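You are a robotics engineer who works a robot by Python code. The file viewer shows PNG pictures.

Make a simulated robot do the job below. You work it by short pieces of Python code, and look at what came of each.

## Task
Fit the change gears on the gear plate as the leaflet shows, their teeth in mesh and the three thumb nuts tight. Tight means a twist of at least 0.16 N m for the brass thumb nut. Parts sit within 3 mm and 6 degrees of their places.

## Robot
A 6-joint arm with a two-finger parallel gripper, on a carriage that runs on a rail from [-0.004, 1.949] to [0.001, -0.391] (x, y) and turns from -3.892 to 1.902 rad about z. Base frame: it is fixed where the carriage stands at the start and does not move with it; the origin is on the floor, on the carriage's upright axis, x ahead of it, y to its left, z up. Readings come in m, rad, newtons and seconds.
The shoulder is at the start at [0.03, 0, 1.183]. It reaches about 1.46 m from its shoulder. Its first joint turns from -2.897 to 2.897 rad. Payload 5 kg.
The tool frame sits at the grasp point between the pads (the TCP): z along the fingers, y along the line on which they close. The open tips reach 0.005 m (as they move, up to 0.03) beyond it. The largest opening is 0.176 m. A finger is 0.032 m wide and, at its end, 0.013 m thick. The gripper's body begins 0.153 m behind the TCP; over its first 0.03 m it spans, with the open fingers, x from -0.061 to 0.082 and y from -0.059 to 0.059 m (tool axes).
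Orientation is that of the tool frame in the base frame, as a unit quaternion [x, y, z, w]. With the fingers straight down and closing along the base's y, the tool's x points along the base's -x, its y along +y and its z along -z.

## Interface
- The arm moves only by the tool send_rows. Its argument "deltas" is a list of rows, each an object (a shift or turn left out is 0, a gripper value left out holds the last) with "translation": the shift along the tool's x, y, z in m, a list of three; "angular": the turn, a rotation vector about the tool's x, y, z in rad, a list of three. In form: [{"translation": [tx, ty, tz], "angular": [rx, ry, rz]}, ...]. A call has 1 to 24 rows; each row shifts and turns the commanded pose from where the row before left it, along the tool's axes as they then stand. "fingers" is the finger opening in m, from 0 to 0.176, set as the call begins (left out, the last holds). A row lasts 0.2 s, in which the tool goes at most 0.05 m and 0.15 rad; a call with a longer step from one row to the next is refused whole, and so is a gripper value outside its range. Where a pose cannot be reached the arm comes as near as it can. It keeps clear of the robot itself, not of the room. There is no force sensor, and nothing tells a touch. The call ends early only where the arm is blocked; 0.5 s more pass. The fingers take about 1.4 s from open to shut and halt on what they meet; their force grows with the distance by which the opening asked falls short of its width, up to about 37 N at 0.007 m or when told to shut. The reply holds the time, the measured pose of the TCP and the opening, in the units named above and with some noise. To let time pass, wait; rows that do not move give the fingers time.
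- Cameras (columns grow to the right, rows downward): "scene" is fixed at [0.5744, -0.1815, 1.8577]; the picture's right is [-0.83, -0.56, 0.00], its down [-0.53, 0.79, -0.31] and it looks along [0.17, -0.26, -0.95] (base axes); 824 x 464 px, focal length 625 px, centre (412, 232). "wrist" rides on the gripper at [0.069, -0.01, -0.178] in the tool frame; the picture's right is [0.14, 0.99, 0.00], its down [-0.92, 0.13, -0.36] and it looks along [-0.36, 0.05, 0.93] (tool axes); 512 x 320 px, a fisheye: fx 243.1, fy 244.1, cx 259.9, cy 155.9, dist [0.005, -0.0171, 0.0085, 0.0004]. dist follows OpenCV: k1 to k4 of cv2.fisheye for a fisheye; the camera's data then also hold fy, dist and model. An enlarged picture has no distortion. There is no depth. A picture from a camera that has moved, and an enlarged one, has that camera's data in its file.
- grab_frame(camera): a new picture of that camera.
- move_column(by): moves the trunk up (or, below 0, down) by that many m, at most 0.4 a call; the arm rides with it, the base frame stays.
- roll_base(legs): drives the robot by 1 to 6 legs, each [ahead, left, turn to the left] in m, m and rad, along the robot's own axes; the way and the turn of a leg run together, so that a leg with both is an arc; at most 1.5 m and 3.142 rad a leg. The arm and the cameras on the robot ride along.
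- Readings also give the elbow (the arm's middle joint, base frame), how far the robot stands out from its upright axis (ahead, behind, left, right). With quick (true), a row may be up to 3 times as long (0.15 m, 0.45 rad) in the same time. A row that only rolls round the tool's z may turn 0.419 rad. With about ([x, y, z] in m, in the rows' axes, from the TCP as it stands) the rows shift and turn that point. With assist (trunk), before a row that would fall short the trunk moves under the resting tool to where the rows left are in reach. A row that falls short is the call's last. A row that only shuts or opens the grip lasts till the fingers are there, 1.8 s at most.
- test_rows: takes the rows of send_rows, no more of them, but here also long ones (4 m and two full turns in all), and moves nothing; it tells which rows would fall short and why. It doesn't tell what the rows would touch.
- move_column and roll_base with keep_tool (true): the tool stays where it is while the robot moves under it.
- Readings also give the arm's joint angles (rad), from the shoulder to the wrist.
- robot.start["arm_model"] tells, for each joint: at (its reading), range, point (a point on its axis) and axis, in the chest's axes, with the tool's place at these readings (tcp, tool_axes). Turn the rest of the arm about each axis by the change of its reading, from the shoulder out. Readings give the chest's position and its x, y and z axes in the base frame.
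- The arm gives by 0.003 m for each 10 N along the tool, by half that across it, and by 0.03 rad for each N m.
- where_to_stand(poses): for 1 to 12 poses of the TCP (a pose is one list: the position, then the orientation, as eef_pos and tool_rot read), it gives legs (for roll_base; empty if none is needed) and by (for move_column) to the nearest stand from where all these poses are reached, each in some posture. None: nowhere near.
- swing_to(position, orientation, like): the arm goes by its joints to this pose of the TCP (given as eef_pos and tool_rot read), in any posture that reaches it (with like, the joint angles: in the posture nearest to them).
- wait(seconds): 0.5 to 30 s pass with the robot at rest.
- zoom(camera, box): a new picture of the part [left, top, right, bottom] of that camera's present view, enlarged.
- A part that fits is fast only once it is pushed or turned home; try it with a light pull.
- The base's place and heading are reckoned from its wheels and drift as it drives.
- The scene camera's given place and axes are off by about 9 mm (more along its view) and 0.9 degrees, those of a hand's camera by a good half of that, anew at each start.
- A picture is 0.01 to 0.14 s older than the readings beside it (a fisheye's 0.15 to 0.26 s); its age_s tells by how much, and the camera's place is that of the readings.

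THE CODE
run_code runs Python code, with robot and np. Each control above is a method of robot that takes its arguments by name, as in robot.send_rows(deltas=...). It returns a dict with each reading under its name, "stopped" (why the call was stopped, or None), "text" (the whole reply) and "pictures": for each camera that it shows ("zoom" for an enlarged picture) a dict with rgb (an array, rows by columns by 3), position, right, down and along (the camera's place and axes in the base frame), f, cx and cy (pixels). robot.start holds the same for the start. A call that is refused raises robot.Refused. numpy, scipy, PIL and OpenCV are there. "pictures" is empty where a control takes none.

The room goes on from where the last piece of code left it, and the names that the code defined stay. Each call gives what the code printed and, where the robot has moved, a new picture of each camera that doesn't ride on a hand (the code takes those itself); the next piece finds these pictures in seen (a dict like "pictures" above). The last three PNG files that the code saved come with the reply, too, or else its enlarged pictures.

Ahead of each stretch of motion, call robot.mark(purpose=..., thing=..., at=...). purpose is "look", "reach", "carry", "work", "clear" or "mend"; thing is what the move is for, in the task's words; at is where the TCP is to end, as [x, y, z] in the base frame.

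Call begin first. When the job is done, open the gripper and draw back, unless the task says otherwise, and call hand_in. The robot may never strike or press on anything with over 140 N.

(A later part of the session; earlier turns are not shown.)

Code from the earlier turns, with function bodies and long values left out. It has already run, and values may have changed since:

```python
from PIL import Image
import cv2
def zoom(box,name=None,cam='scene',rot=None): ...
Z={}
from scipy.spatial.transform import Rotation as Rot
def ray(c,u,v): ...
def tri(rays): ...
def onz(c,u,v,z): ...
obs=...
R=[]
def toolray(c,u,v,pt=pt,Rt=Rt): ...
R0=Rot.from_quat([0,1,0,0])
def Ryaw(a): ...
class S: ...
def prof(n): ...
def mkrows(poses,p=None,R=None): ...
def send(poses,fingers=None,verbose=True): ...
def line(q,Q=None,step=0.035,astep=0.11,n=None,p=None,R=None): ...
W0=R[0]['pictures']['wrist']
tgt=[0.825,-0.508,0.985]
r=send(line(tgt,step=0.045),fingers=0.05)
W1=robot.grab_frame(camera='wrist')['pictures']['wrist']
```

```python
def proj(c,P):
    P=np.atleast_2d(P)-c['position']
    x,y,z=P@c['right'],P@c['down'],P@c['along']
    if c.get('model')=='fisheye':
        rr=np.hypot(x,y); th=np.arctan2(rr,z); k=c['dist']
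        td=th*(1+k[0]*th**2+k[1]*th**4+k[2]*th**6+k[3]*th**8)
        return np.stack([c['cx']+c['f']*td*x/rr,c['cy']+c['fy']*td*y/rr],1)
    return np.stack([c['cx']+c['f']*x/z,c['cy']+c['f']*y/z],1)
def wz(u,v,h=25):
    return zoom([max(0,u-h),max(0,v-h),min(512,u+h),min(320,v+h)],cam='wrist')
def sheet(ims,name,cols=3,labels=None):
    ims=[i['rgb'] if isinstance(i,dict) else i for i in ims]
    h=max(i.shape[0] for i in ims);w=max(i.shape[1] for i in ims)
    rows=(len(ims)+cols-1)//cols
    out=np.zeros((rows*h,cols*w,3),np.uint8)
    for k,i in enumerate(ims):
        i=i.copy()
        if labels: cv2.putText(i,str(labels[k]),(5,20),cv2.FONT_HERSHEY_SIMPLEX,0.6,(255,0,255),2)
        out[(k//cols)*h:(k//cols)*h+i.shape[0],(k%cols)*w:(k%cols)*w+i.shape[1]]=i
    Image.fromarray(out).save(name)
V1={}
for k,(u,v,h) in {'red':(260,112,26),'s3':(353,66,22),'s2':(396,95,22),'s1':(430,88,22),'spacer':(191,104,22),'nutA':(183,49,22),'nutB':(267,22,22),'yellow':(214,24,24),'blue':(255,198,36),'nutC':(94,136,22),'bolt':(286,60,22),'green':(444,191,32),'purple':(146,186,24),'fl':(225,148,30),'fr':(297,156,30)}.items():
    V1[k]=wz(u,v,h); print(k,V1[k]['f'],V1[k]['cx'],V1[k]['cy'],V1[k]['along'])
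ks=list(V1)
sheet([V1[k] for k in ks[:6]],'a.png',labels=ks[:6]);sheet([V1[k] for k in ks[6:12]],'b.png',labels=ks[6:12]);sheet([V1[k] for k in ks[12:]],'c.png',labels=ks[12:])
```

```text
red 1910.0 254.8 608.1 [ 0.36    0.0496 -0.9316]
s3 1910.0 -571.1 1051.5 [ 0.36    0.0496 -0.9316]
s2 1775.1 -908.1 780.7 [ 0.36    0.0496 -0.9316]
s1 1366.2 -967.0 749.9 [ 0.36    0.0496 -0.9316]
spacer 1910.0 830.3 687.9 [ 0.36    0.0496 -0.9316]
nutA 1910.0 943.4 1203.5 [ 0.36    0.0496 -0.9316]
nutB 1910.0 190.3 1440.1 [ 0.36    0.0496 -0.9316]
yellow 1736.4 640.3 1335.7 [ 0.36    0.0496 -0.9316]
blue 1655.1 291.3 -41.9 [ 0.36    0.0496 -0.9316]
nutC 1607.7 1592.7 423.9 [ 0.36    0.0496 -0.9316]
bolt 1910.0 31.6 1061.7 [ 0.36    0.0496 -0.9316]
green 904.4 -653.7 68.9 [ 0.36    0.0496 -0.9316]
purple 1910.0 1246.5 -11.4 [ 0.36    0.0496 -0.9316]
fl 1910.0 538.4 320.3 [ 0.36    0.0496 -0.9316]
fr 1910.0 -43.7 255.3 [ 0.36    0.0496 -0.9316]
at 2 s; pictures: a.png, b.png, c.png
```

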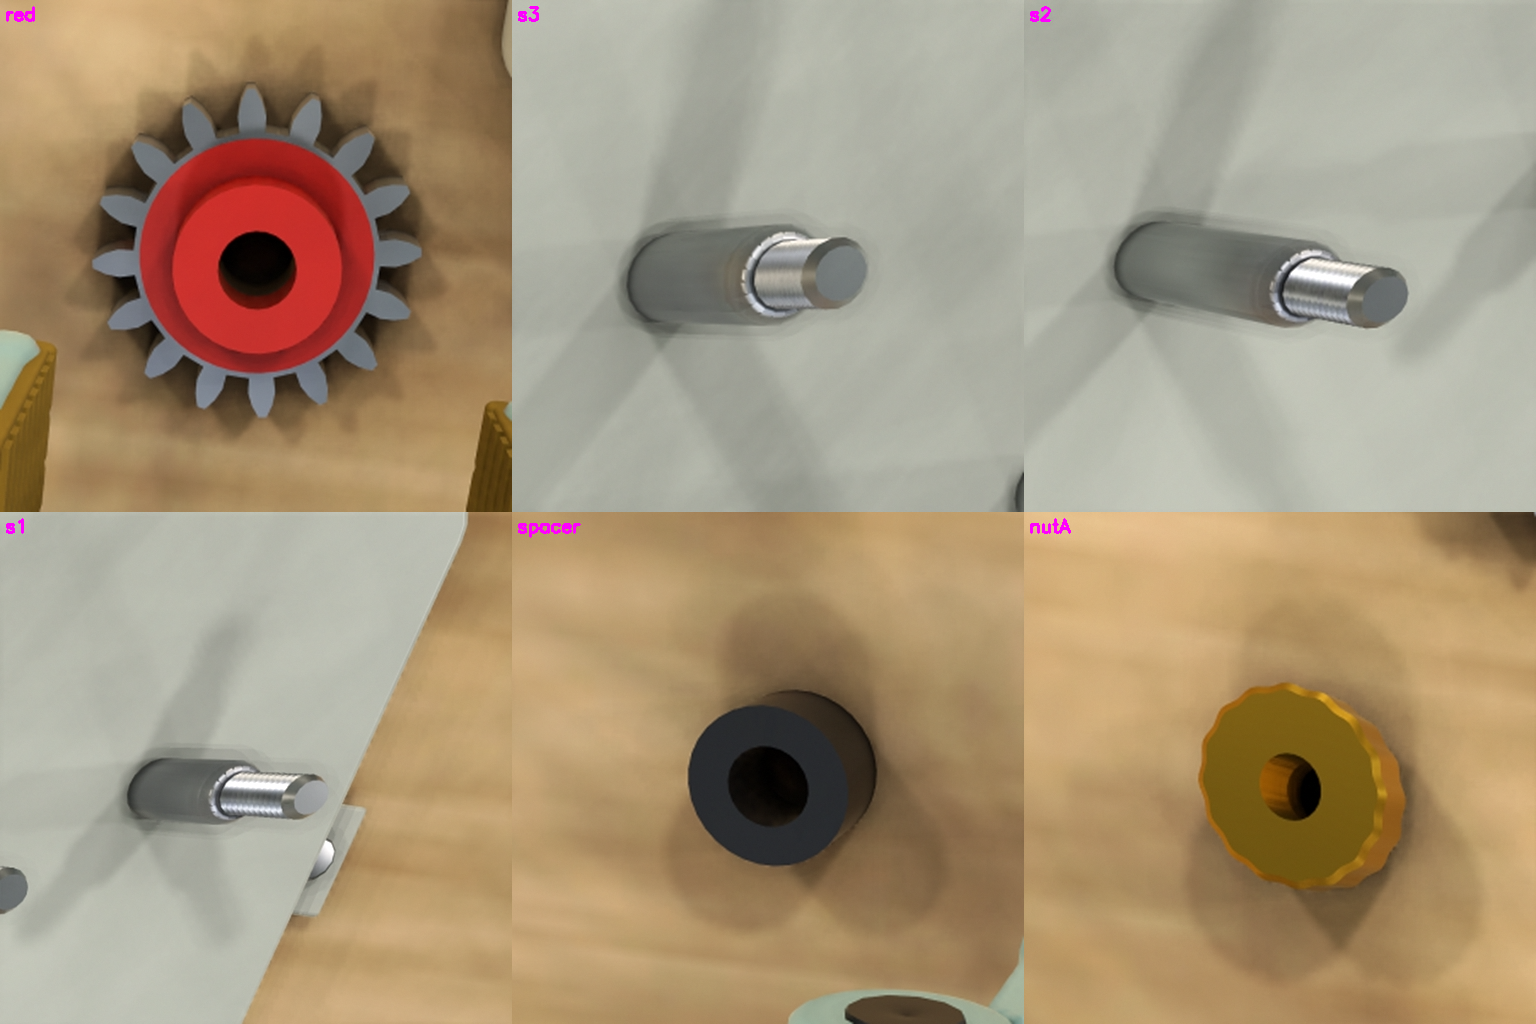

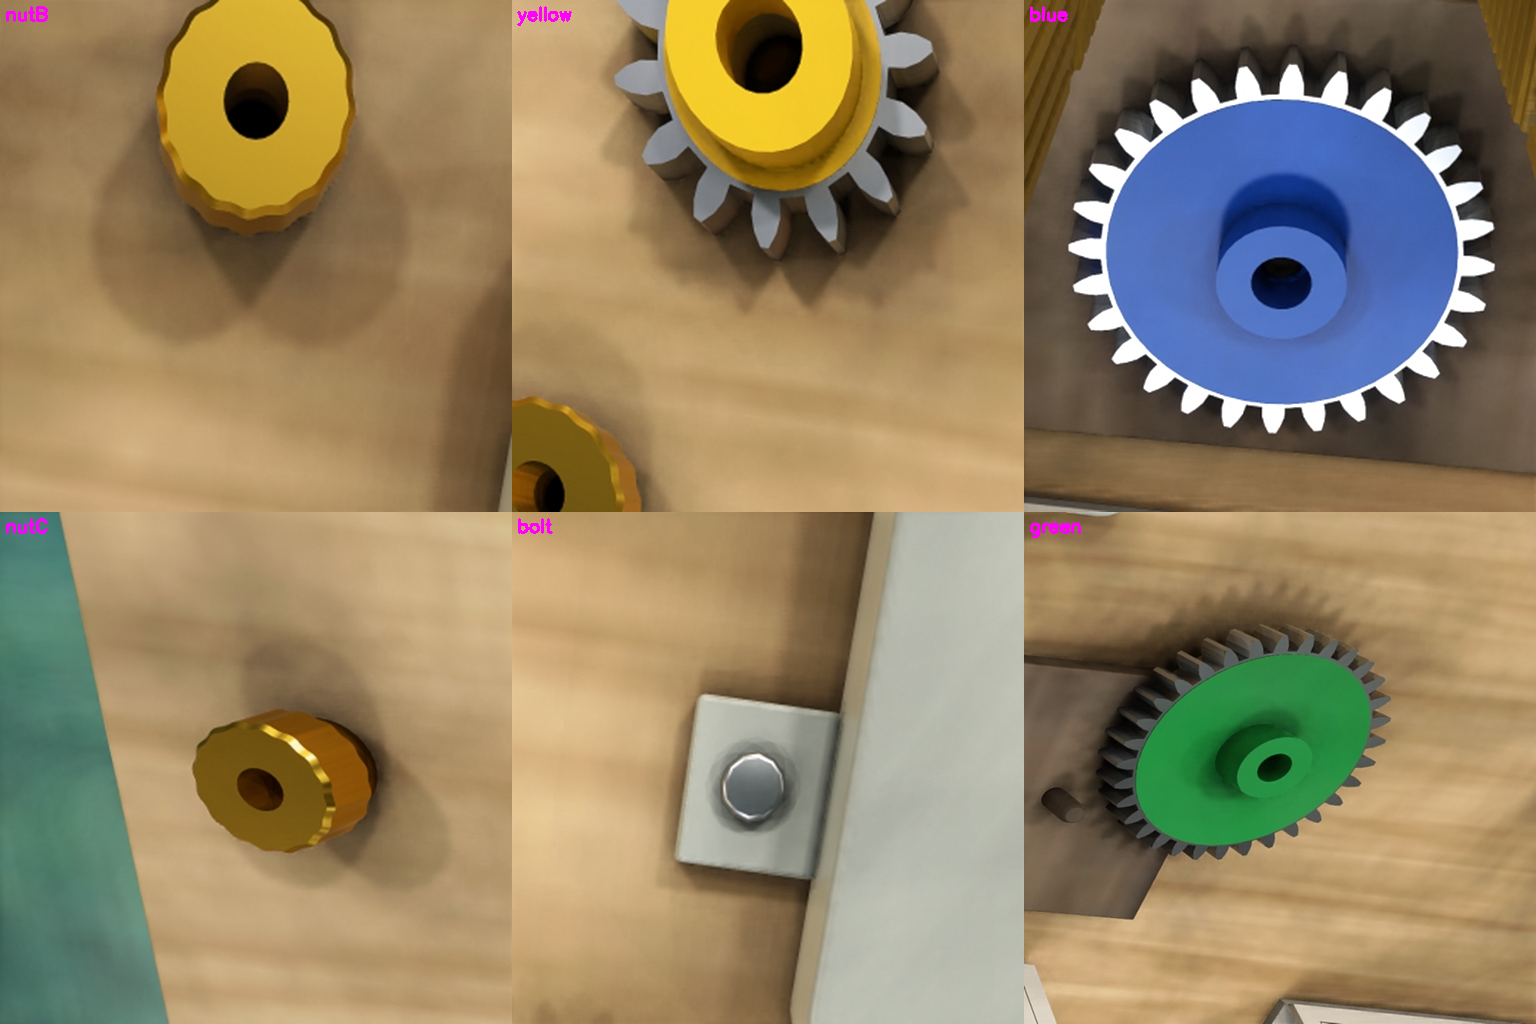

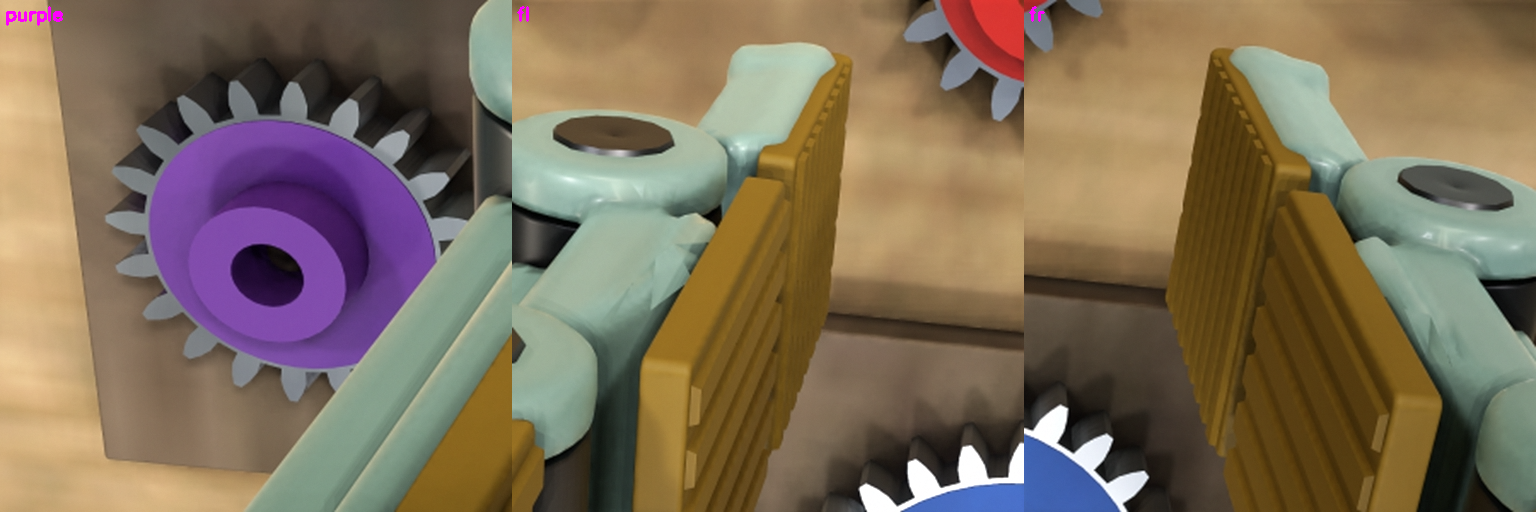

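```python
from scipy.optimize import least_squares
from scipy.ndimage import map_coordinates, gaussian_filter
def basis(n):
    n=np.array(n,float);n/=np.linalg.norm(n);a=np.array([1.,0,0]);a=a-n*(a@n);a/=np.linalg.norm(a);return a,np.cross(n,a),n
def fitc(c,uv,z,r,band=0.25,n=(0,0,1),arc=None,N=72,P=None,fixr=False):
    img=gaussian_filter(c['rgb'].astype(float),(0.8,0.8,0))
    C=onz(c,uv[0],uv[1],z) if P is None else np.array(P,float)
    e1,e2,_=basis(n)
    th=np.linspace(0,2*np.pi,N,endpoint=False) if arc is None else np.concatenate([np.radians(np.arange(a,b,360/N)) for a,b in arc])
    D=np.outer(np.cos(th),e1)+np.outer(np.sin(th),e2)
    H,Wd=img.shape[:2]
    for b in [band,band*0.6,band*0.35]:
        s=np.linspace(1-b,1+b,61)*r
        pts=C+D[:,None,:]*s[None,:,None]
        q=proj(c,pts.reshape(-1,3))
        val=np.stack([map_coordinates(img[...,k],[q[:,1],q[:,0]],order=1,mode='nearest') for k in range(3)],1).reshape(len(th),-1,3)
        g=gaussian_filter(np.linalg.norm(np.gradient(val,axis=1),axis=2),(0,1.5))
        i=g[:,2:-2].argmax(1)+2
        qq=q.reshape(len(th),-1,2)
        ok=(qq[:,:,0].min(1)>1)&(qq[:,:,1].min(1)>1)&(qq[:,:,0].max(1)<Wd-2)&(qq[:,:,1].max(1)<H-2)
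        E=np.stack([np.cos(th)*s[i],np.sin(th)*s[i]],1)[ok]
        pix=np.linalg.norm(C-c['position'])/c['f']
        f=least_squares(lambda x:(np.hypot(E[:,0]-x[0]*1e-3,E[:,1]-x[1]*1e-3)-(r if fixr else x[2]*1e-3))/pix,[0,0,r*1e3],loss='cauchy',f_scale=0.7)
        E3=C+np.outer(E[:,0],e1)+np.outer(E[:,1],e2)
        C=C+(f.x[0]*e1+f.x[1]*e2)*1e-3; r=r if fixr else f.x[2]*1e-3
    inl=np.abs(f.fun)<1.2
    return dict(c=c,C=C,r=r,uv=proj(c,C)[0],inl=inl.mean(),E=proj(c,E3),rho=r/np.linalg.norm(C-c['position']),n=n)
def crop(o,size=250,m=1.8):
    c=o['c'];e1,e2,_=basis(o['n']);th=np.linspace(0,2*np.pi,48,endpoint=False)
    q=proj(c,o['C']+o['r']*(np.outer(np.cos(th),e1)+np.outer(np.sin(th),e2)))
    h=m*np.abs(q-o['uv']).max(); k=size/(2*h)
    M=np.array([[k,0,size/2-k*o['uv'][0]],[0,k,size/2-k*o['uv'][1]]])
    im=cv2.warpAffine(c['rgb'],M,(size,size),flags=cv2.INTER_CUBIC)
    for p in q@M[:,:2].T+M[:,2]: cv2.circle(im,(int(round(p[0])),int(round(p[1]))),1,(0,255,0),-1)
    return im
OB=[] # (view id, feature, fit)
def add(view,feat,c,uv,z,r,**kw):
    o=fitc(c,uv,z,r,**kw); o['view']=view;o['feat']=feat;OB.append(o)
    print(view,feat,np.round(o['uv'],1),'r mm',round(o['r']*1e3,2),'inl',round(o['inl'],2),o['C']); return o
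zz=dict(red=.84,yellow=.84,spacer=.84,nutA=.835,nutB=.835,nutC=.835,blue=.85,orange=.85,purple=.85,s1=.875,s2=.897,s3=.897)
rr=dict(red=.0063,yellow=.0063,spacer=.0063,nutA=.0043,nutB=.0043,nutC=.0043,blue=.0063,orange=.0063,purple=.0063,s1=.0033,s2=.0033,s3=.0033)
for k,((n,u,v),(a,b)) in obs.items():
    if k=='bolt': continue
    add('scene',k,Z[n],(u,v),zz[k],rr[k])
for k,uv in dict(s1=(259,397),s2=(317,170),s3=(504.5,35)).items(): add('scene',k,Z['studs'],uv,zz[k],rr[k])
for k,uv in dict(red=(257,270),s3=(329,272),s2=(362,295),s1=(310,286),spacer=(256,274),nutA=(266,275),nutB=(256,100),yellow=(246,40),blue=(257,283),nutC=(260,278),purple=(267,275)).items(): add(1,k,V1[k],uv,zz[k],rr[k])
sheet([crop(o) for o in OB],'a.png',cols=6,labels=[f"{o['view']} {o['feat']}" for o in OB])
```

```text
scene red [209.1 220.6] r mm 6.43 inl 1.0 [ 0.8406 -0.512   0.84  ]
scene yellow [592.3 257.7] r mm 6.38 inl 1.0 [ 0.6995 -0.5873  0.84  ]
scene spacer [337.8  52.3] r mm 6.46 inl 1.0 [ 0.8391 -0.6063  0.84  ]
scene nutA [504.6 115.7] r mm 4.52 inl 1.0 [ 0.7653 -0.6234  0.835 ]
scene nutB [500.5 387.4] r mm 4.48 inl 1.0 [ 0.7009 -0.5198  0.835 ]
scene nutC [576.8 138.2] r mm 4.5 inl 1.0 [ 0.9016 -0.7797  0.835 ]
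scene blue [413.2 109.1] r mm 6.43 inl 1.0 [ 0.9717 -0.5052  0.85  ]
scene orange [249.1 319.4] r mm 6.46 inl 1.0 [ 0.971  -0.3961  0.85  ]
scene purple [201.4 239. ] r mm 6.48 inl 1.0 [ 0.9727 -0.6765  0.85  ]
scene s1 [258.7 397.6] r mm 4.14 inl 1.0 [ 0.7617 -0.2793  0.875 ]
scene s2 [316.8 170.3] r mm 4.13 inl 1.0 [ 0.784  -0.3444  0.897 ]
scene s3 [504.3  35.1] r mm 4.1 inl 1.0 [ 0.7609 -0.4125  0.897 ]
1 red [256.7 270.2] r mm 6.67 inl 1.0 [ 0.8185 -0.5072  0.84  ]
1 s3 [328.8 273.2] r mm 3.3 inl 0.92 [ 0.7345 -0.4012  0.897 ]
1 s2 [360.5 299.2] r mm 3.29 inl 0.89 [ 0.7576 -0.3285  0.897 ]
1 s1 [310.9 284.9] r mm 3.3 inl 1.0 [ 0.732  -0.2603  0.875 ]
1 spacer [255.7 274.5] r mm 6.69 inl 1.0 [ 0.8191 -0.605   0.84  ]
1 nutA [265.9 274.7] r mm 4.73 inl 1.0 [ 0.7424 -0.6245  0.835 ]
1 nutB [255.8 100.5] r mm 4.71 inl 1.0 [ 0.6733 -0.5179  0.835 ]
1 yellow [246.6  41.5] r mm 6.7 inl 1.0 [ 0.6742 -0.5892  0.84  ]
1 blue [256.9 283. ] r mm 6.66 inl 1.0 [ 0.9533 -0.4967  0.85  ]
1 nutC [259.7 277.2] r mm 4.73 inl 1.0 [ 0.8872 -0.784   0.835 ]
1 purple [266.9 275.1] r mm 6.7 inl 1.0 [ 0.9583 -0.674   0.85  ]
at 2 s; pictures: a.png
```

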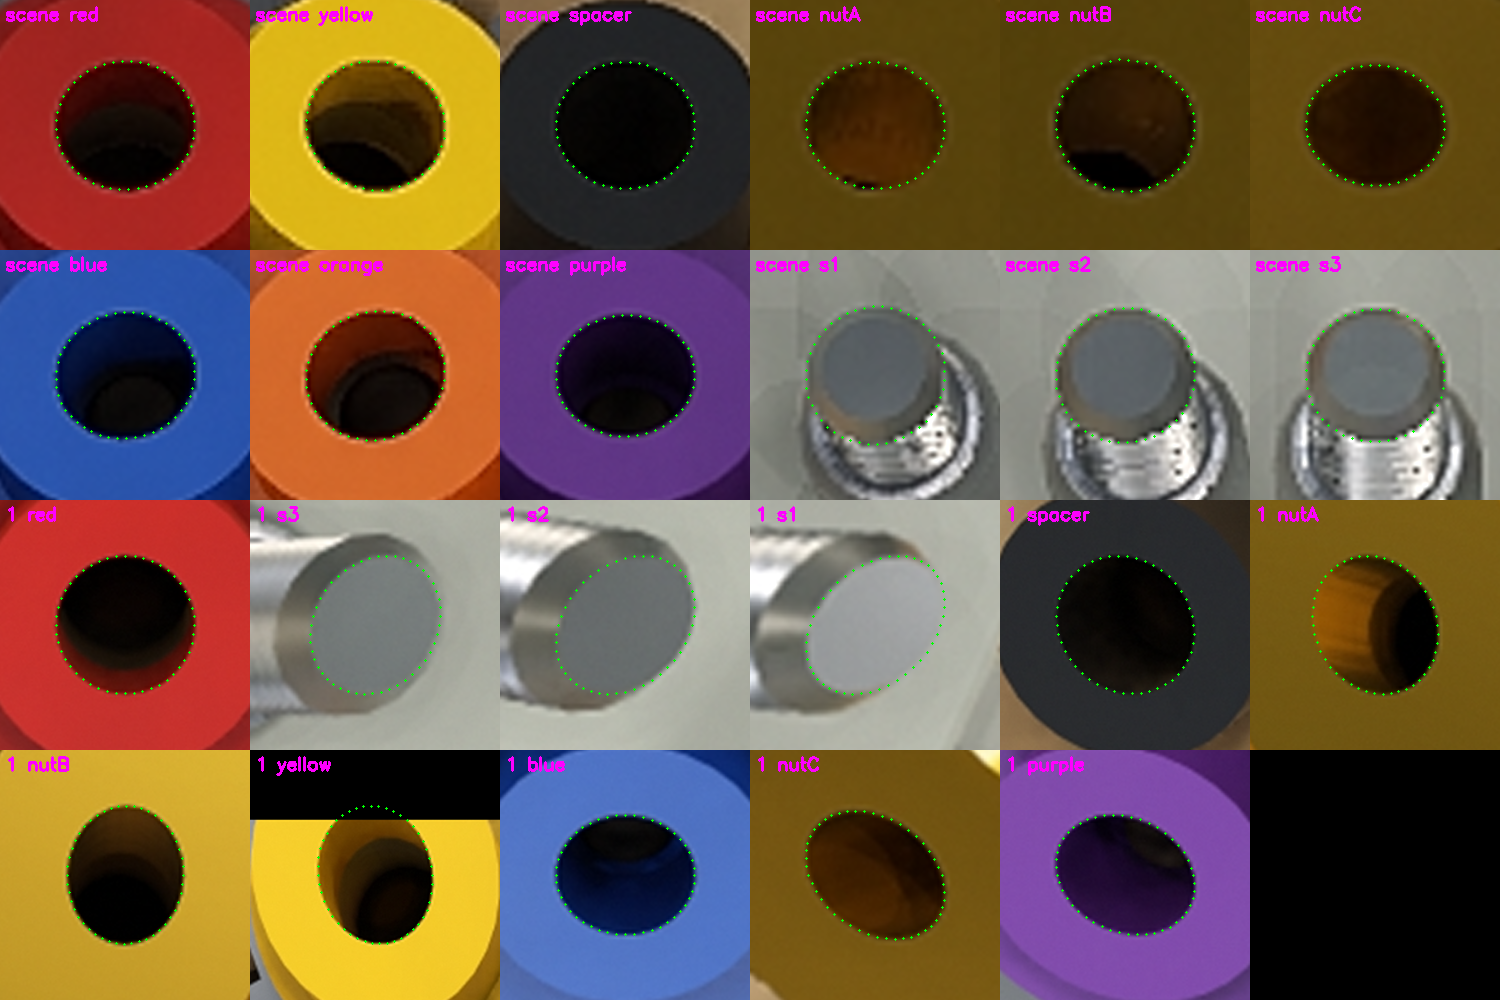

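```python
OB=[o for o in OB if not(o['view']=='scene' and o['feat'] in('s1','s2','s3'))]
new=[]
for k,uv in dict(s1=(258.7,396.6),s2=(316.5,169.3),s3=(504.3,34.1)).items(): new.append(add('scene',k,Z['studs'],uv,zz[k],.0031,band=0.14))
for k,((n,u,v),(a,b)) in obs.items():
    if k=='bolt': continue
    new.append(add(0,k,Z['w0'],(a,b),zz[k],rr[k]*1.05,band=0.4))
sheet([crop(o) for o in new],'a.png',cols=6,labels=[f"{o['view']} {o['feat']}" for o in new])
def patch(c,u,v,h=30,size=300):
    k=size/(2*h);M=np.array([[k,0,size/2-k*u],[0,k,size/2-k*v]])
    im=cv2.warpAffine(c['rgb'],M,(size,size),flags=cv2.INTER_CUBIC)
    cv2.drawMarker(im,(size//2,size//2),(0,255,0),cv2.MARKER_CROSS,12,1);return im
FP=[(Z['fl2'],377,88,1,-1,0),(Z['fl2'],384,328,-1,-1,0),(Z['fr2'],151,63,1,1,0),(Z['fr2'],82,282,-1,1,0),(V1['fl'],339,57,1,-1,1),(V1['fl'],314,312,-1,-1,1),(V1['fr'],188,52,1,1,1),(V1['fr'],142,298,-1,1,1)]
sheet([patch(*f[:3]) for f in FP],'b.png',cols=4)
```

```text
scene s1 [258.1 395.2] r mm 3.38 inl 1.0 [ 0.7623 -0.2798  0.875 ]
scene s2 [316.4 167.6] r mm 3.34 inl 1.0 [ 0.7846 -0.345   0.897 ]
scene s3 [504.5  32.4] r mm 3.26 inl 1.0 [ 0.7614 -0.4133  0.897 ]
0 red [270.4 262.8] r mm 5.99 inl 1.0 [ 0.8219 -0.503   0.84  ]
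0 yellow [226.6 151.1] r mm 6.04 inl 1.0 [ 0.6821 -0.5823  0.84  ]
0 spacer [197.2 254.3] r mm 5.79 inl 1.0 [ 0.8227 -0.598   0.84  ]
0 nutA [190.9 198.7] r mm 3.95 inl 1.0 [ 0.7495 -0.6157  0.835 ]
0 nutB [284.9 158. ] r mm 4.02 inl 1.0 [ 0.6824 -0.5123  0.835 ]
0 nutC [ 61.5 280.2] r mm 3.72 inl 1.0 [ 0.8894 -0.7704  0.835 ]
0 blue [260.2 349. ] r mm 5.8 inl 1.0 [ 0.9524 -0.4929  0.85  ]
0 orange [338. 356.] r mm 5.77 inl 1.0 [ 0.9492 -0.3838  0.85  ]
0 purple [134.8 334.8] r mm 9.6 inl 0.99 [ 0.9522 -0.6658  0.85  ]
at 2 s; pictures: a.png, b.png
```

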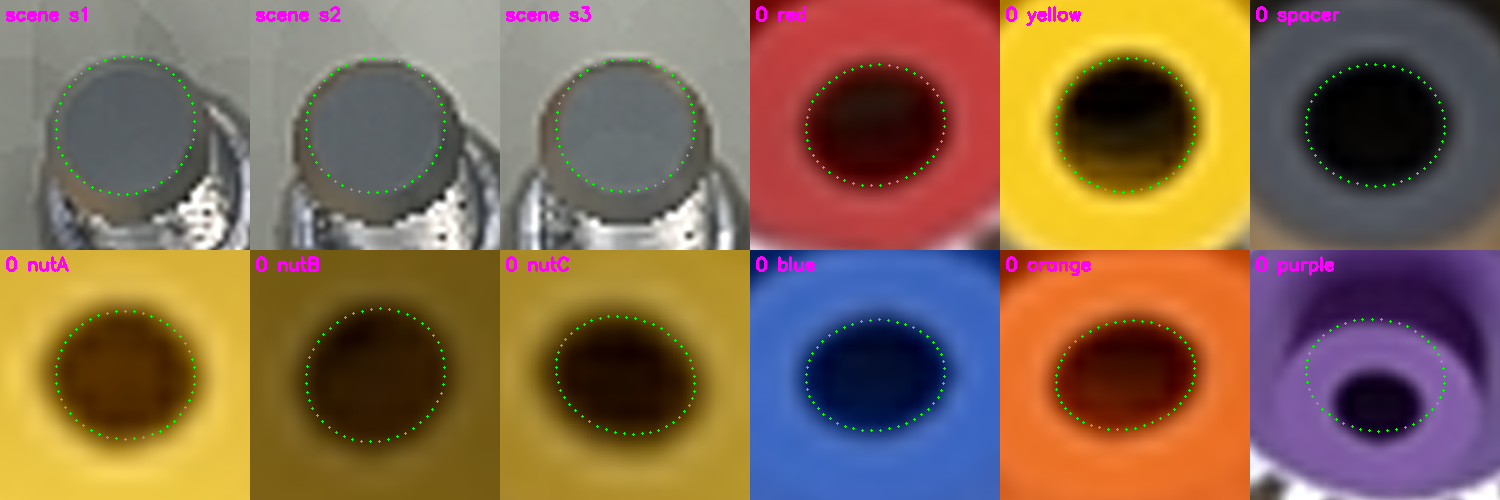

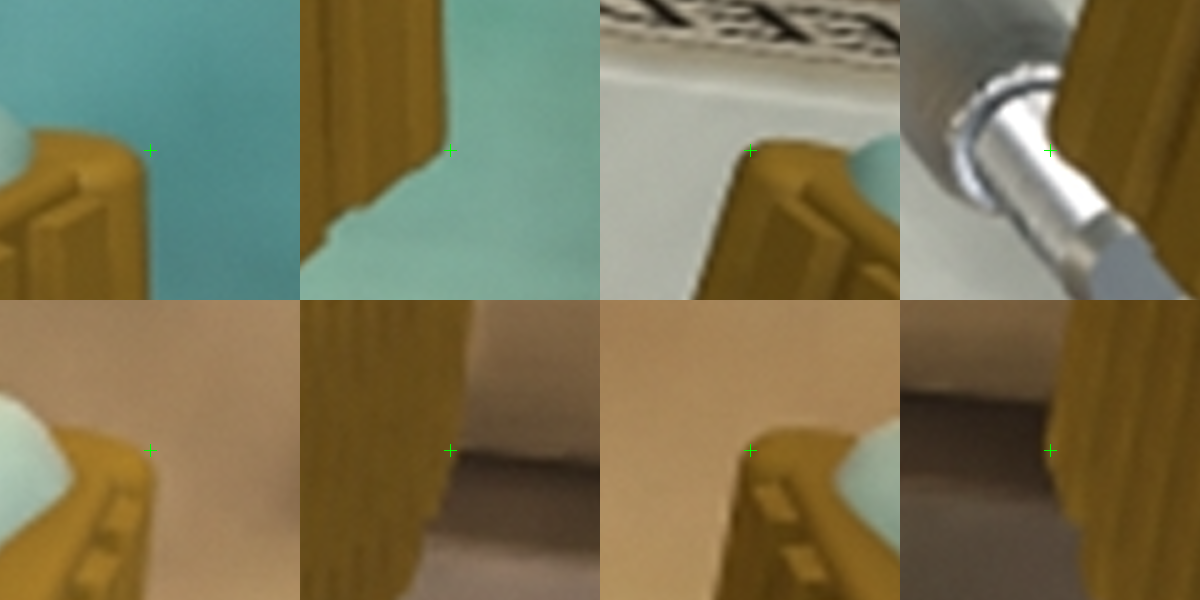

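```python
OB=[o for o in OB if not(o['view']=='scene' and o['feat'] in('s1','s2','s3')) and not(o['view']==0 and o['feat']=='purple')]
for k,uv in dict(s1=(259,397),s2=(317,170),s3=(504.5,35)).items():
    o=add('scene',k,Z['studs'],uv,zz[k],.0041,band=0.15); o['dz']=-0.001;o['nor']=True
for o in OB:
    if o['view']==0: o['nor']=True; o['sig']=0.3
FP=[(Z['fl2'],375.5,87,1,-1,0),(Z['fl2'],383,328,-1,-1,0),(Z['fr2'],151,63,1,1,0),(Z['fr2'],82.5,282,-1,1,0),(V1['fl'],339,57,1,-1,1),(V1['fr'],188,51,1,1,1),(V1['fr'],141.5,299,-1,1,1)]
FW={0:0.1757,1:0.0497}
def camR(c):
    M=np.stack([c['right'],c['down'],c['along']],1);u,_,vt=np.linalg.svd(M);return u@vt
VIEW={0:(W0,robot.start),1:(W1,S.last)}
def mount():
    ps=[];Rs=[]
    for c,r in VIEW.values():
        Rt=Rot.from_quat(r['tool_rot']);ps.append(Rt.inv().apply(c['position']-np.array(r['eef_pos'])));Rs.append((Rt.inv()*Rot.from_matrix(camR(c))).as_quat())
    return np.array(ps),Rot.from_quat(Rs)
ps,Rs=mount();print(ps,Rs.as_rotvec())
M0p=ps.mean(0);M0R=Rs.mean().as_matrix()
def toolpose(c):
    Rt=camR(c)@M0R.T;return c['position']-Rt@M0p,Rt
def mkcam(c,p,Rm):
    d=dict(c);d.update(position=p,right=Rm[:,0],down=Rm[:,1],along=Rm[:,2]);return d
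def rv(x): return Rot.from_rotvec(x).as_matrix()
CAL={'sc':np.zeros(6),'wr':np.zeros(6)}
def cal(c,view=None,cal_=None):
    C=CAL if cal_ is None else cal_
    if abs(c['position'][2]-1.8577)<1e-3:
        return mkcam(c,c['position']+C['sc'][:3],rv(C['sc'][3:])@camR(c))
    p,Rt=toolpose(c)
    if view is not None and ('v',view) in C:
        d=C[('v',view)];p=p+d[:3];Rt=rv(d[3:])@Rt
    return mkcam(c,p+Rt@(M0p+C['wr'][:3]),Rt@rv(C['wr'][3:])@M0R)
def tcam(c,cal_=None):
    C=CAL if cal_ is None else cal_
    return mkcam(c,M0p+C['wr'][:3],rv(C['wr'][3:])@M0R)
ZG=dict(red='zg',yellow='zg',spacer='zsp',nutA='zn',nutB='zn',nutC='zn',blue='zb',orange='zb',purple='zb',s1='zs1',s2='zs2',s3='zs2')
RG=dict(red='rg',yellow='rg',spacer='rg',nutA='rn',nutB='rn',nutC='rn',blue='rg',orange='rg',purple='rg',s1='rs',s2='rs',s3='rs')
EXTRA=[]
def BA(verbose=True,sp=0.0004,sr=0.001):
    global CAL,PT
    P0={'sc':np.zeros(6),'wr':np.zeros(6),'fa':np.array([.0152,.0005])}
    for v in set(o['view'] for o in OB):
        if v!='scene':P0[('v',v)]=np.zeros(6)
    for v in FW:P0[('tip',v)]=np.array([.02])
    for o in OB:
        f=o['feat'];P0.setdefault(('xy',f),o['C'][:2].copy());P0.setdefault(ZG.get(f,'z'+f),o['C'][2:].copy());P0.setdefault(RG.get(f,'r'+f),np.array([o['r']]))
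    for k in P0:
        if k in CAL:P0[k]=CAL[k].copy()
    keys=list(P0);idx=np.cumsum([0]+[len(P0[k]) for k in keys])
    un=lambda x:{k:x[idx[i]:idx[i+1]] for i,k in enumerate(keys)}
    def res(x,det=False):
        P=un(x);out=[];D=[]
        for o in OB:
            f=o['feat'];X=np.r_[P[('xy',f)],P[ZG.get(f,'z'+f)]+o.get('dz',0)]
            c=tcam(o['c'],P) if o.get('tool') else cal(o['c'],o['view'],P);s=o.get('sig',0.5)
            e=(proj(c,X)[0]-o['uv']);out+=list(e/s)
            er=(P[RG.get(f,'r'+f)][0]/np.linalg.norm(X-c['position'])-o['rho'])*c['f']
            if not o.get('nor'):out.append(er/0.4)
            D.append((o['view'],f,np.round(e,1),round(er,2)))
        for c,u,v,sx,sy,vw in FP:
            X=np.array([sx*P['fa'][0],sy*(FW[vw]/2+P['fa'][1]),P[('tip',vw)][0]])
            e=proj(tcam(c,P),X)[0]-(u,v);out+=list(e/2.0);D.append((vw,'fing',np.round(e,1),0))
        out+=list(P['sc'][:3]/.009)+list(P['sc'][3:]/.012)+list(P['wr'][:3]/.004)+list(P['wr'][3:]/.007)
        out+=[(P['fa'][0]-.0155)/.0005,(P['fa'][1]-.0005)/.0006,(P[('tip',0)][0]-.0045)/.001]
        for k in keys:
            if isinstance(k,tuple) and k[0]=='v':out+=list(P[k][:3]/sp)+list(P[k][3:]/sr)
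        for fn in EXTRA: out+=list(fn(P))
        return D if det else np.array(out)
    f=least_squares(res,np.concatenate([P0[k] for k in keys]),x_scale=1e-3,loss='soft_l1',f_scale=2)
    CAL=un(f.x);sd=un(np.sqrt(np.diag(np.linalg.pinv(f.jac.T@f.jac))))
    PT={k[1]:np.r_[CAL[k],CAL[ZG.get(k[1],'z'+k[1])]] for k in keys if isinstance(k,tuple) and k[0]=='xy'}
    print('cost',f.cost,'n',len(f.fun)-len(f.x))
    if verbose:
        for k in keys:print(k,np.round(CAL[k]*1e3,2),'+-',np.round(sd[k]*1e3,2))
    return res(f.x,True)
D=BA()
for d in D:print(d)
```

```text
scene s1 [258.7 397.6] r mm 4.14 inl 1.0 [ 0.7617 -0.2793  0.875 ]
scene s2 [316.8 170.3] r mm 4.13 inl 1.0 [ 0.784  -0.3444  0.897 ]
scene s3 [504.3  35.1] r mm 4.1 inl 1.0 [ 0.7609 -0.4125  0.897 ]
[[ 0.071  -0.0079 -0.1787]
 [ 0.071  -0.0084 -0.1792]] [[-0.3048 -0.2658  1.4135]
 [-0.3073 -0.2677  1.4141]]
cost 8.02216765458434 n 62
sc [-5.46 -6.57 -2.31 -3.2  15.37 14.05] +- [2.27 2.49 2.92 2.64 2.5  1.58]
wr [ 0.32 -1.92 -3.71 -3.8  -8.62  4.26] +- [0.46 0.4  1.13 1.65 2.08 1.33]
fa [15.79  0.02] +- [0.11 0.21]
('v', 0) [ 0.18 -0.05  0.24 -0.   -0.83 -0.12] +- [0.4  0.37 0.41 0.92 1.04 0.81]
('v', 1) [-0.17  0.06 -0.23  0.23  0.59 -0.18] +- [0.4  0.37 0.41 0.91 1.   0.84]
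('tip', 0) [4.68] +- [0.98]
('tip', 1) [29.79] +- [1.2]
('xy', 'red') [ 816.72 -508.74] +- [0.68 0.45]
zg [863.78] +- [1.54]
rg [6.27] +- [0.03]
('xy', 'yellow') [ 681.21 -584.8 ] +- [0.61 0.44]
('xy', 'spacer') [ 816.68 -600.4 ] +- [0.68 0.48]
zsp [864.18] +- [1.68]
('xy', 'nutA') [ 744.89 -617.37] +- [0.61 0.45]
zn [861.71] +- [1.52]
rn [4.38] +- [0.04]
('xy', 'nutB') [ 681.22 -518.15] +- [0.6  0.44]
('xy', 'nutC') [ 878.85 -766.39] +- [0.9  0.81]
('xy', 'blue') [ 943.27 -499.44] +- [0.97 0.53]
zb [874.28] +- [1.68]
('xy', 'orange') [ 940.95 -393.78] +- [0.99 0.69]
('xy', 'purple') [ 946.74 -665.65] +- [1.  0.7]
('xy', 's3') [ 738.31 -412.28] +- [0.55 0.55]
zs2 [924.51] +- [1.45]
rs [3.01] +- [0.04]
('xy', 's2') [ 759.64 -345.82] +- [0.6  0.72]
('xy', 's1') [ 736.7 -283.2] +- [0.65 0.89]
zs1 [904.31] +- [1.5]
('scene', 'red', array([0.2, 0.2]), np.float64(0.04))
('scene', 'yellow', array([-0.1, -0.1]), np.float64(0.12))
('scene', 'spacer', array([0.1, 0. ]), np.float64(-0.02))
('scene', 'nutA', array([0.1, 0.2]), np.float64(-0.02))
('scene', 'nutB', array([ 0. , -0.2]), np.float64(0.07))
('scene', 'nutC', array([-0.1, -0. ]), np.float64(0.07))
('scene', 'blue', array([-0.1,  0. ]), np.float64(0.09))
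('scene', 'orange', array([ 0.1, -0. ]), np.float64(0.03))
('scene', 'purple', array([-0. , -0.1]), np.float64(-0.06))
(1, 'red', array([-0. ,  0.1]), np.float64(-0.02))
(1, 's3', array([0.1, 0. ]), np.float64(-0.0))
(1, 's2', array([-0.1,  0. ]), np.float64(0.02))
(1, 's1', array([-0. , -0.1]), np.float64(-0.02))
(1, 'spacer', array([-0. ,  0.1]), np.float64(-0.04))
(1, 'nutA', array([-0. ,  0.1]), np.float64(-0.07))
(1, 'nutB', array([ 0.1, -0.1]), np.float64(0.06))
(1, 'yellow', array([-0. , -0.1]), np.float64(-0.01))
(1, 'blue', array([-0.1, -0.1]), np.float64(0.06))
(1, 'nutC', array([ 0. , -0.1]), np.float64(-0.07))
(1, 'purple', array([ 0., -0.]), np.float64(-0.07))
(0, 'red', array([-0. , -0.1]), np.float64(0.38))
(0, 'yellow', array([0.1, 0. ]), np.float64(0.4))
(0, 'spacer', array([ 0.1, -0.1]), np.float64(0.55))
(0, 'nutA', array([-0.1, -0.1]), np.float64(0.51))
(0, 'nutB', array([-0.1,  0.1]), np.float64(0.46))
(0, 'nutC', array([-0.1,  0.1]), np.float64(0.6))
(0, 'blue', array([0. , 0.1]), np.float64(0.46))
(0, 'orange', array([0. , 0.1]), np.float64(0.46))
('scene', 's1', array([-0.2, -0.1]), np.float64(-3.3))
('scene', 's2', array([-0. ,  0.1]), np.float64(-3.3))
('scene', 's3', array([ 0.2, -0.1]), np.float64(-3.18))
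(0, 'fing', array([-0.5,  1.5]), 0)
(0, 'fing', array([-0.6, -0.4]), 0)
(0, 'fing', array([0.3, 0.4]), 0)
(0, 'fing', array([-1.1, -1. ]), 0)
(1, 'fing', array([0.5, 0.4]), 0)
(1, 'fing', array([ 0.7, -1.8]), 0)
(1, 'fing', array([0.4, 0.7]), 0)
at 2 s; pictures: none, as the robot has not moved
```

```python
def onaxis(c,xy,z0,r,band=0.12,arc=None,**kw):
    o=fitc(c,None,None,r,band=band,P=np.r_[xy[:2],z0],arc=arc,**kw)
    p,d=ray(c,*o['uv']);t=(np.array(xy[:2])-p[:2])@d[:2]/(d[:2]@d[:2]);X=p+t*d
    o['z']=X[2];o['rr']=o['rho']*t;o['miss']=np.linalg.norm(X[:2]-xy[:2]);return o
L=[]
def oa(name,c,xy,z0,r,**kw):
    o=onaxis(c,xy,z0,r,**kw);L.append((name,o));print(name,'z %.4f r %.2f miss %.2f inl %.2f'%(o['z'],o['rr']*1e3,o['miss']*1e3,o['inl']));return o
sc=cal(Z['small']);sb=cal(Z['blue']);ss=cal(Z['studs'])
oa('red hub',sc,PT['red'],PT['red'][2],.0137)
oa('red disc',sc,PT['red'],.854,.0195,band=.08)
oa('yel hub',sc,PT['yellow'],PT['red'][2],.0137)
oa('yel disc',sc,PT['yellow'],.854,.0165,band=.08)
oa('blue hub',cal(V1['blue'],1),PT['blue'],PT['blue'][2],.0137)
oa('blue disc',cal(V1['blue'],1),PT['blue'],.864,.0375,band=.05)
oa('blue disc sc',sb,PT['blue'],.864,.0375,band=.05)
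oa('spacer top',sc,PT['spacer'],PT['spacer'][2],.0125)
oa('spacer bot',sc,PT['spacer'],.843,.0125,arc=[(60,190)],fixr=True,band=.2)
oa('s3 base',cal(V1['s3'],1),PT['s3'],.868,.006,arc=[(190,350)],fixr=True,band=.4)
oa('s2 base',cal(V1['s2'],1),PT['s2'],.868,.006,arc=[(190,350)],fixr=True,band=.4)
oa('s1 base',cal(V1['s1'],1),PT['s1'],.868,.006,arc=[(190,350)],fixr=True,band=.4)
sheet([crop(o,m=1.4) for n,o in L],'a.png',cols=6,labels=[n for n,o in L])
def zline(c,xy,zs,r,ang):
    im=cv2.resize(c['rgb'],None,fx=2,fy=2,interpolation=cv2.INTER_CUBIC)
    for z in zs:
        th=np.radians(np.linspace(ang-80,ang+80,15));q=(proj(c,np.stack([xy[0]+r*np.cos(th),xy[1]+r*np.sin(th),th*0+z],1))+.5)*2-.5
        cv2.polylines(im,[np.round(q).astype(np.int32)],False,(0,255,0),1);cv2.putText(im,'%d'%round(z*1e3),tuple(np.round(q[0]).astype(int)),0,0.4,(255,0,0),1)
    return im
sheet([zline(cal(V1[k],1),PT[k],np.arange(.86,.93,.01),.006,270)[350:750] for k in('s1','s2','s3')],'b.png',cols=1)
```

```text
red hub z 0.8640 r 13.58 miss 0.05 inl 1.00
red disc z 0.8541 r 19.37 miss 0.09 inl 0.94
yel hub z 0.8637 r 13.62 miss 0.05 inl 0.96
yel disc z 0.8544 r 16.50 miss 0.04 inl 1.00
blue hub z 0.8743 r 13.60 miss 0.01 inl 1.00
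blue disc z 0.8645 r 37.54 miss 0.04 inl 1.00
blue disc sc z 0.8644 r 37.56 miss 0.04 inl 0.75
spacer top z 0.8642 r 12.54 miss 0.14 inl 1.00
spacer bot z 0.8442 r 12.49 miss 0.13 inl 1.00
s3 base z 0.8671 r 6.02 miss 0.22 inl 0.88
s2 base z 0.8674 r 6.01 miss 0.27 inl 0.91
s1 base z 0.8674 r 6.01 miss 0.21 inl 0.91
at 2 s; pictures: a.png, b.png
```

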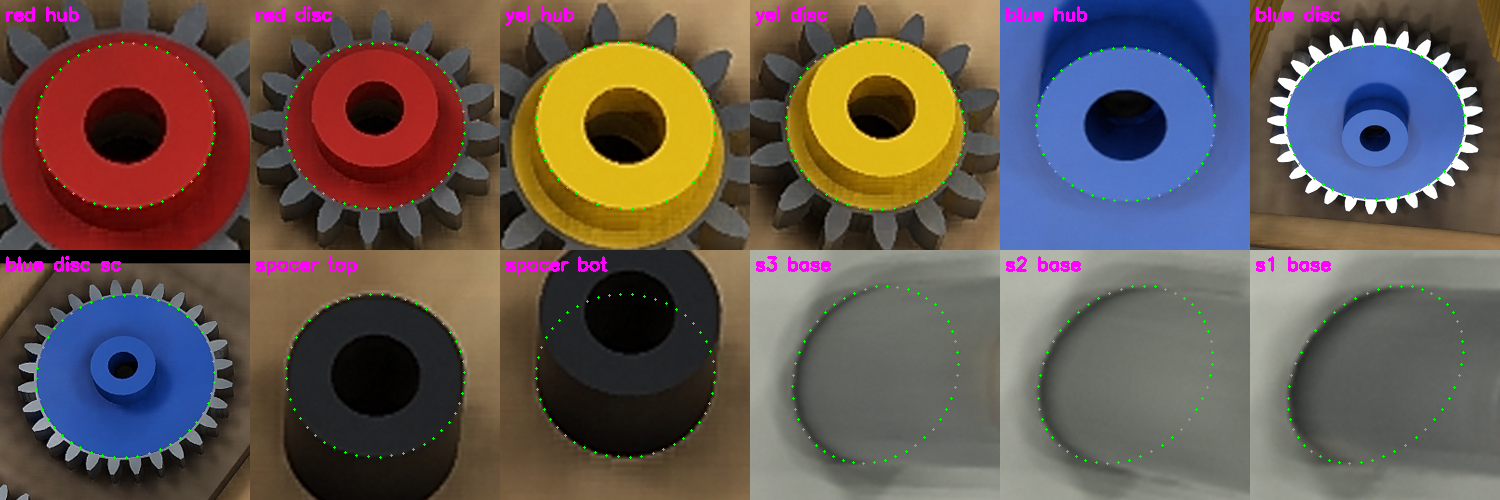

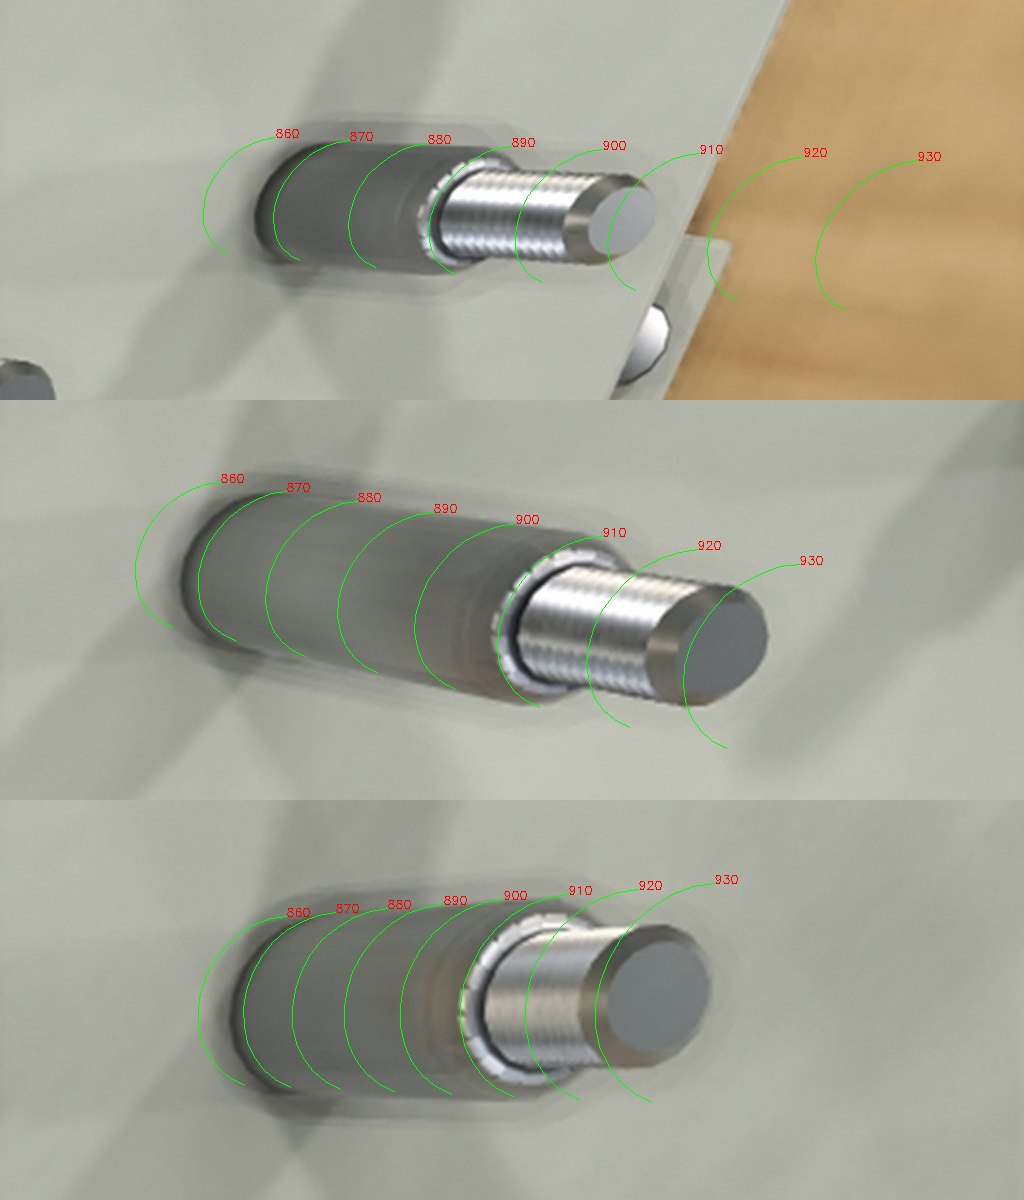

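```python
tg=np.r_[PT['red'][:2],0.8868]
robot.mark(purpose='reach',thing='red gear',at=list(map(float,tg)))
r=send(line(tg,step=0.03),fingers=0.042)
NV=[1]
def newview():
    NV[0]+=1;v=NV[0];W=robot.grab_frame(camera='wrist')['pictures']['wrist'];VIEW[v]=(W,S.last);return v,W
def look(W,P,h=22,view=None):
    u,v=proj(cal(W,view),P)[0]
    if not(4<u<508 and 4<v<316): return None
    return wz(int(round(u)),int(round(v)),h)
RAD=dict(rg=.00627,rn=.00438,rs=.003)
def observe(v,W,feats,h=22,name='a.png',band=0.25):
    new=[]
    for f in feats:
        c=look(W,PT[f],h)
        if c is None: print(f,'out of view');continue
        r_=CAL[RG.get(f,'r'+f)][0]
        uv0=proj(cal(c),PT[f])[0]
        o=fitc(cal(c),uv0,PT[f][2],r_,band=band);o2=dict(o);o2.update(c=c,view=v,feat=f)
        print(v,f,'shift mm',np.round((o['C']-PT[f])*1e3,2),'r',round(o['r']*1e3,2),'inl',round(o['inl'],2))
        new.append((o,o2))
    if new: sheet([crop(o) for o,_ in new],name,cols=6,labels=[o['feat'] for _,o in new])
    return [o for _,o in new]
v,W=newview()
new=observe(v,W,['red','s3','s2','s1','spacer','nutA','nutC','blue'])
Image.fromarray(W['rgb']).resize((1024,640),Image.BICUBIC).save('b.png')
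G2=wz(262,150,45);Image.fromarray(G2['rgb']).resize((900,900),Image.BICUBIC).save('c.png')
```

```text
t 3.9 cmd [ 0.8167 -0.5087  0.8868] err mm [-1.3 -0.4  3.1] rot [ 0.     0.002 -0.002] w 0.0421 stopped None
2 red shift mm [-0.41 -0.21  0.  ] r 6.33 inl 1.0
2 s3 shift mm [-0.56  0.82  0.  ] r 3.02 inl 0.9
2 s2 shift mm [-0.29  0.66  0.  ] r 3.54 inl 0.79
2 s1 shift mm [-0.28  0.53  0.  ] r 3.59 inl 1.0
2 spacer shift mm [-0.48 -0.65  0.  ] r 6.31 inl 1.0
2 nutA shift mm [-0.85 -0.85  0.  ] r 4.43 inl 1.0
2 nutC shift mm [-0.19 -1.72  0.  ] r 4.4 inl 1.0
2 blue shift mm [-0.13 -0.23  0.  ] r 6.3 inl 1.0
at 4 s; pictures: scene, a.png, b.png, c.png
```

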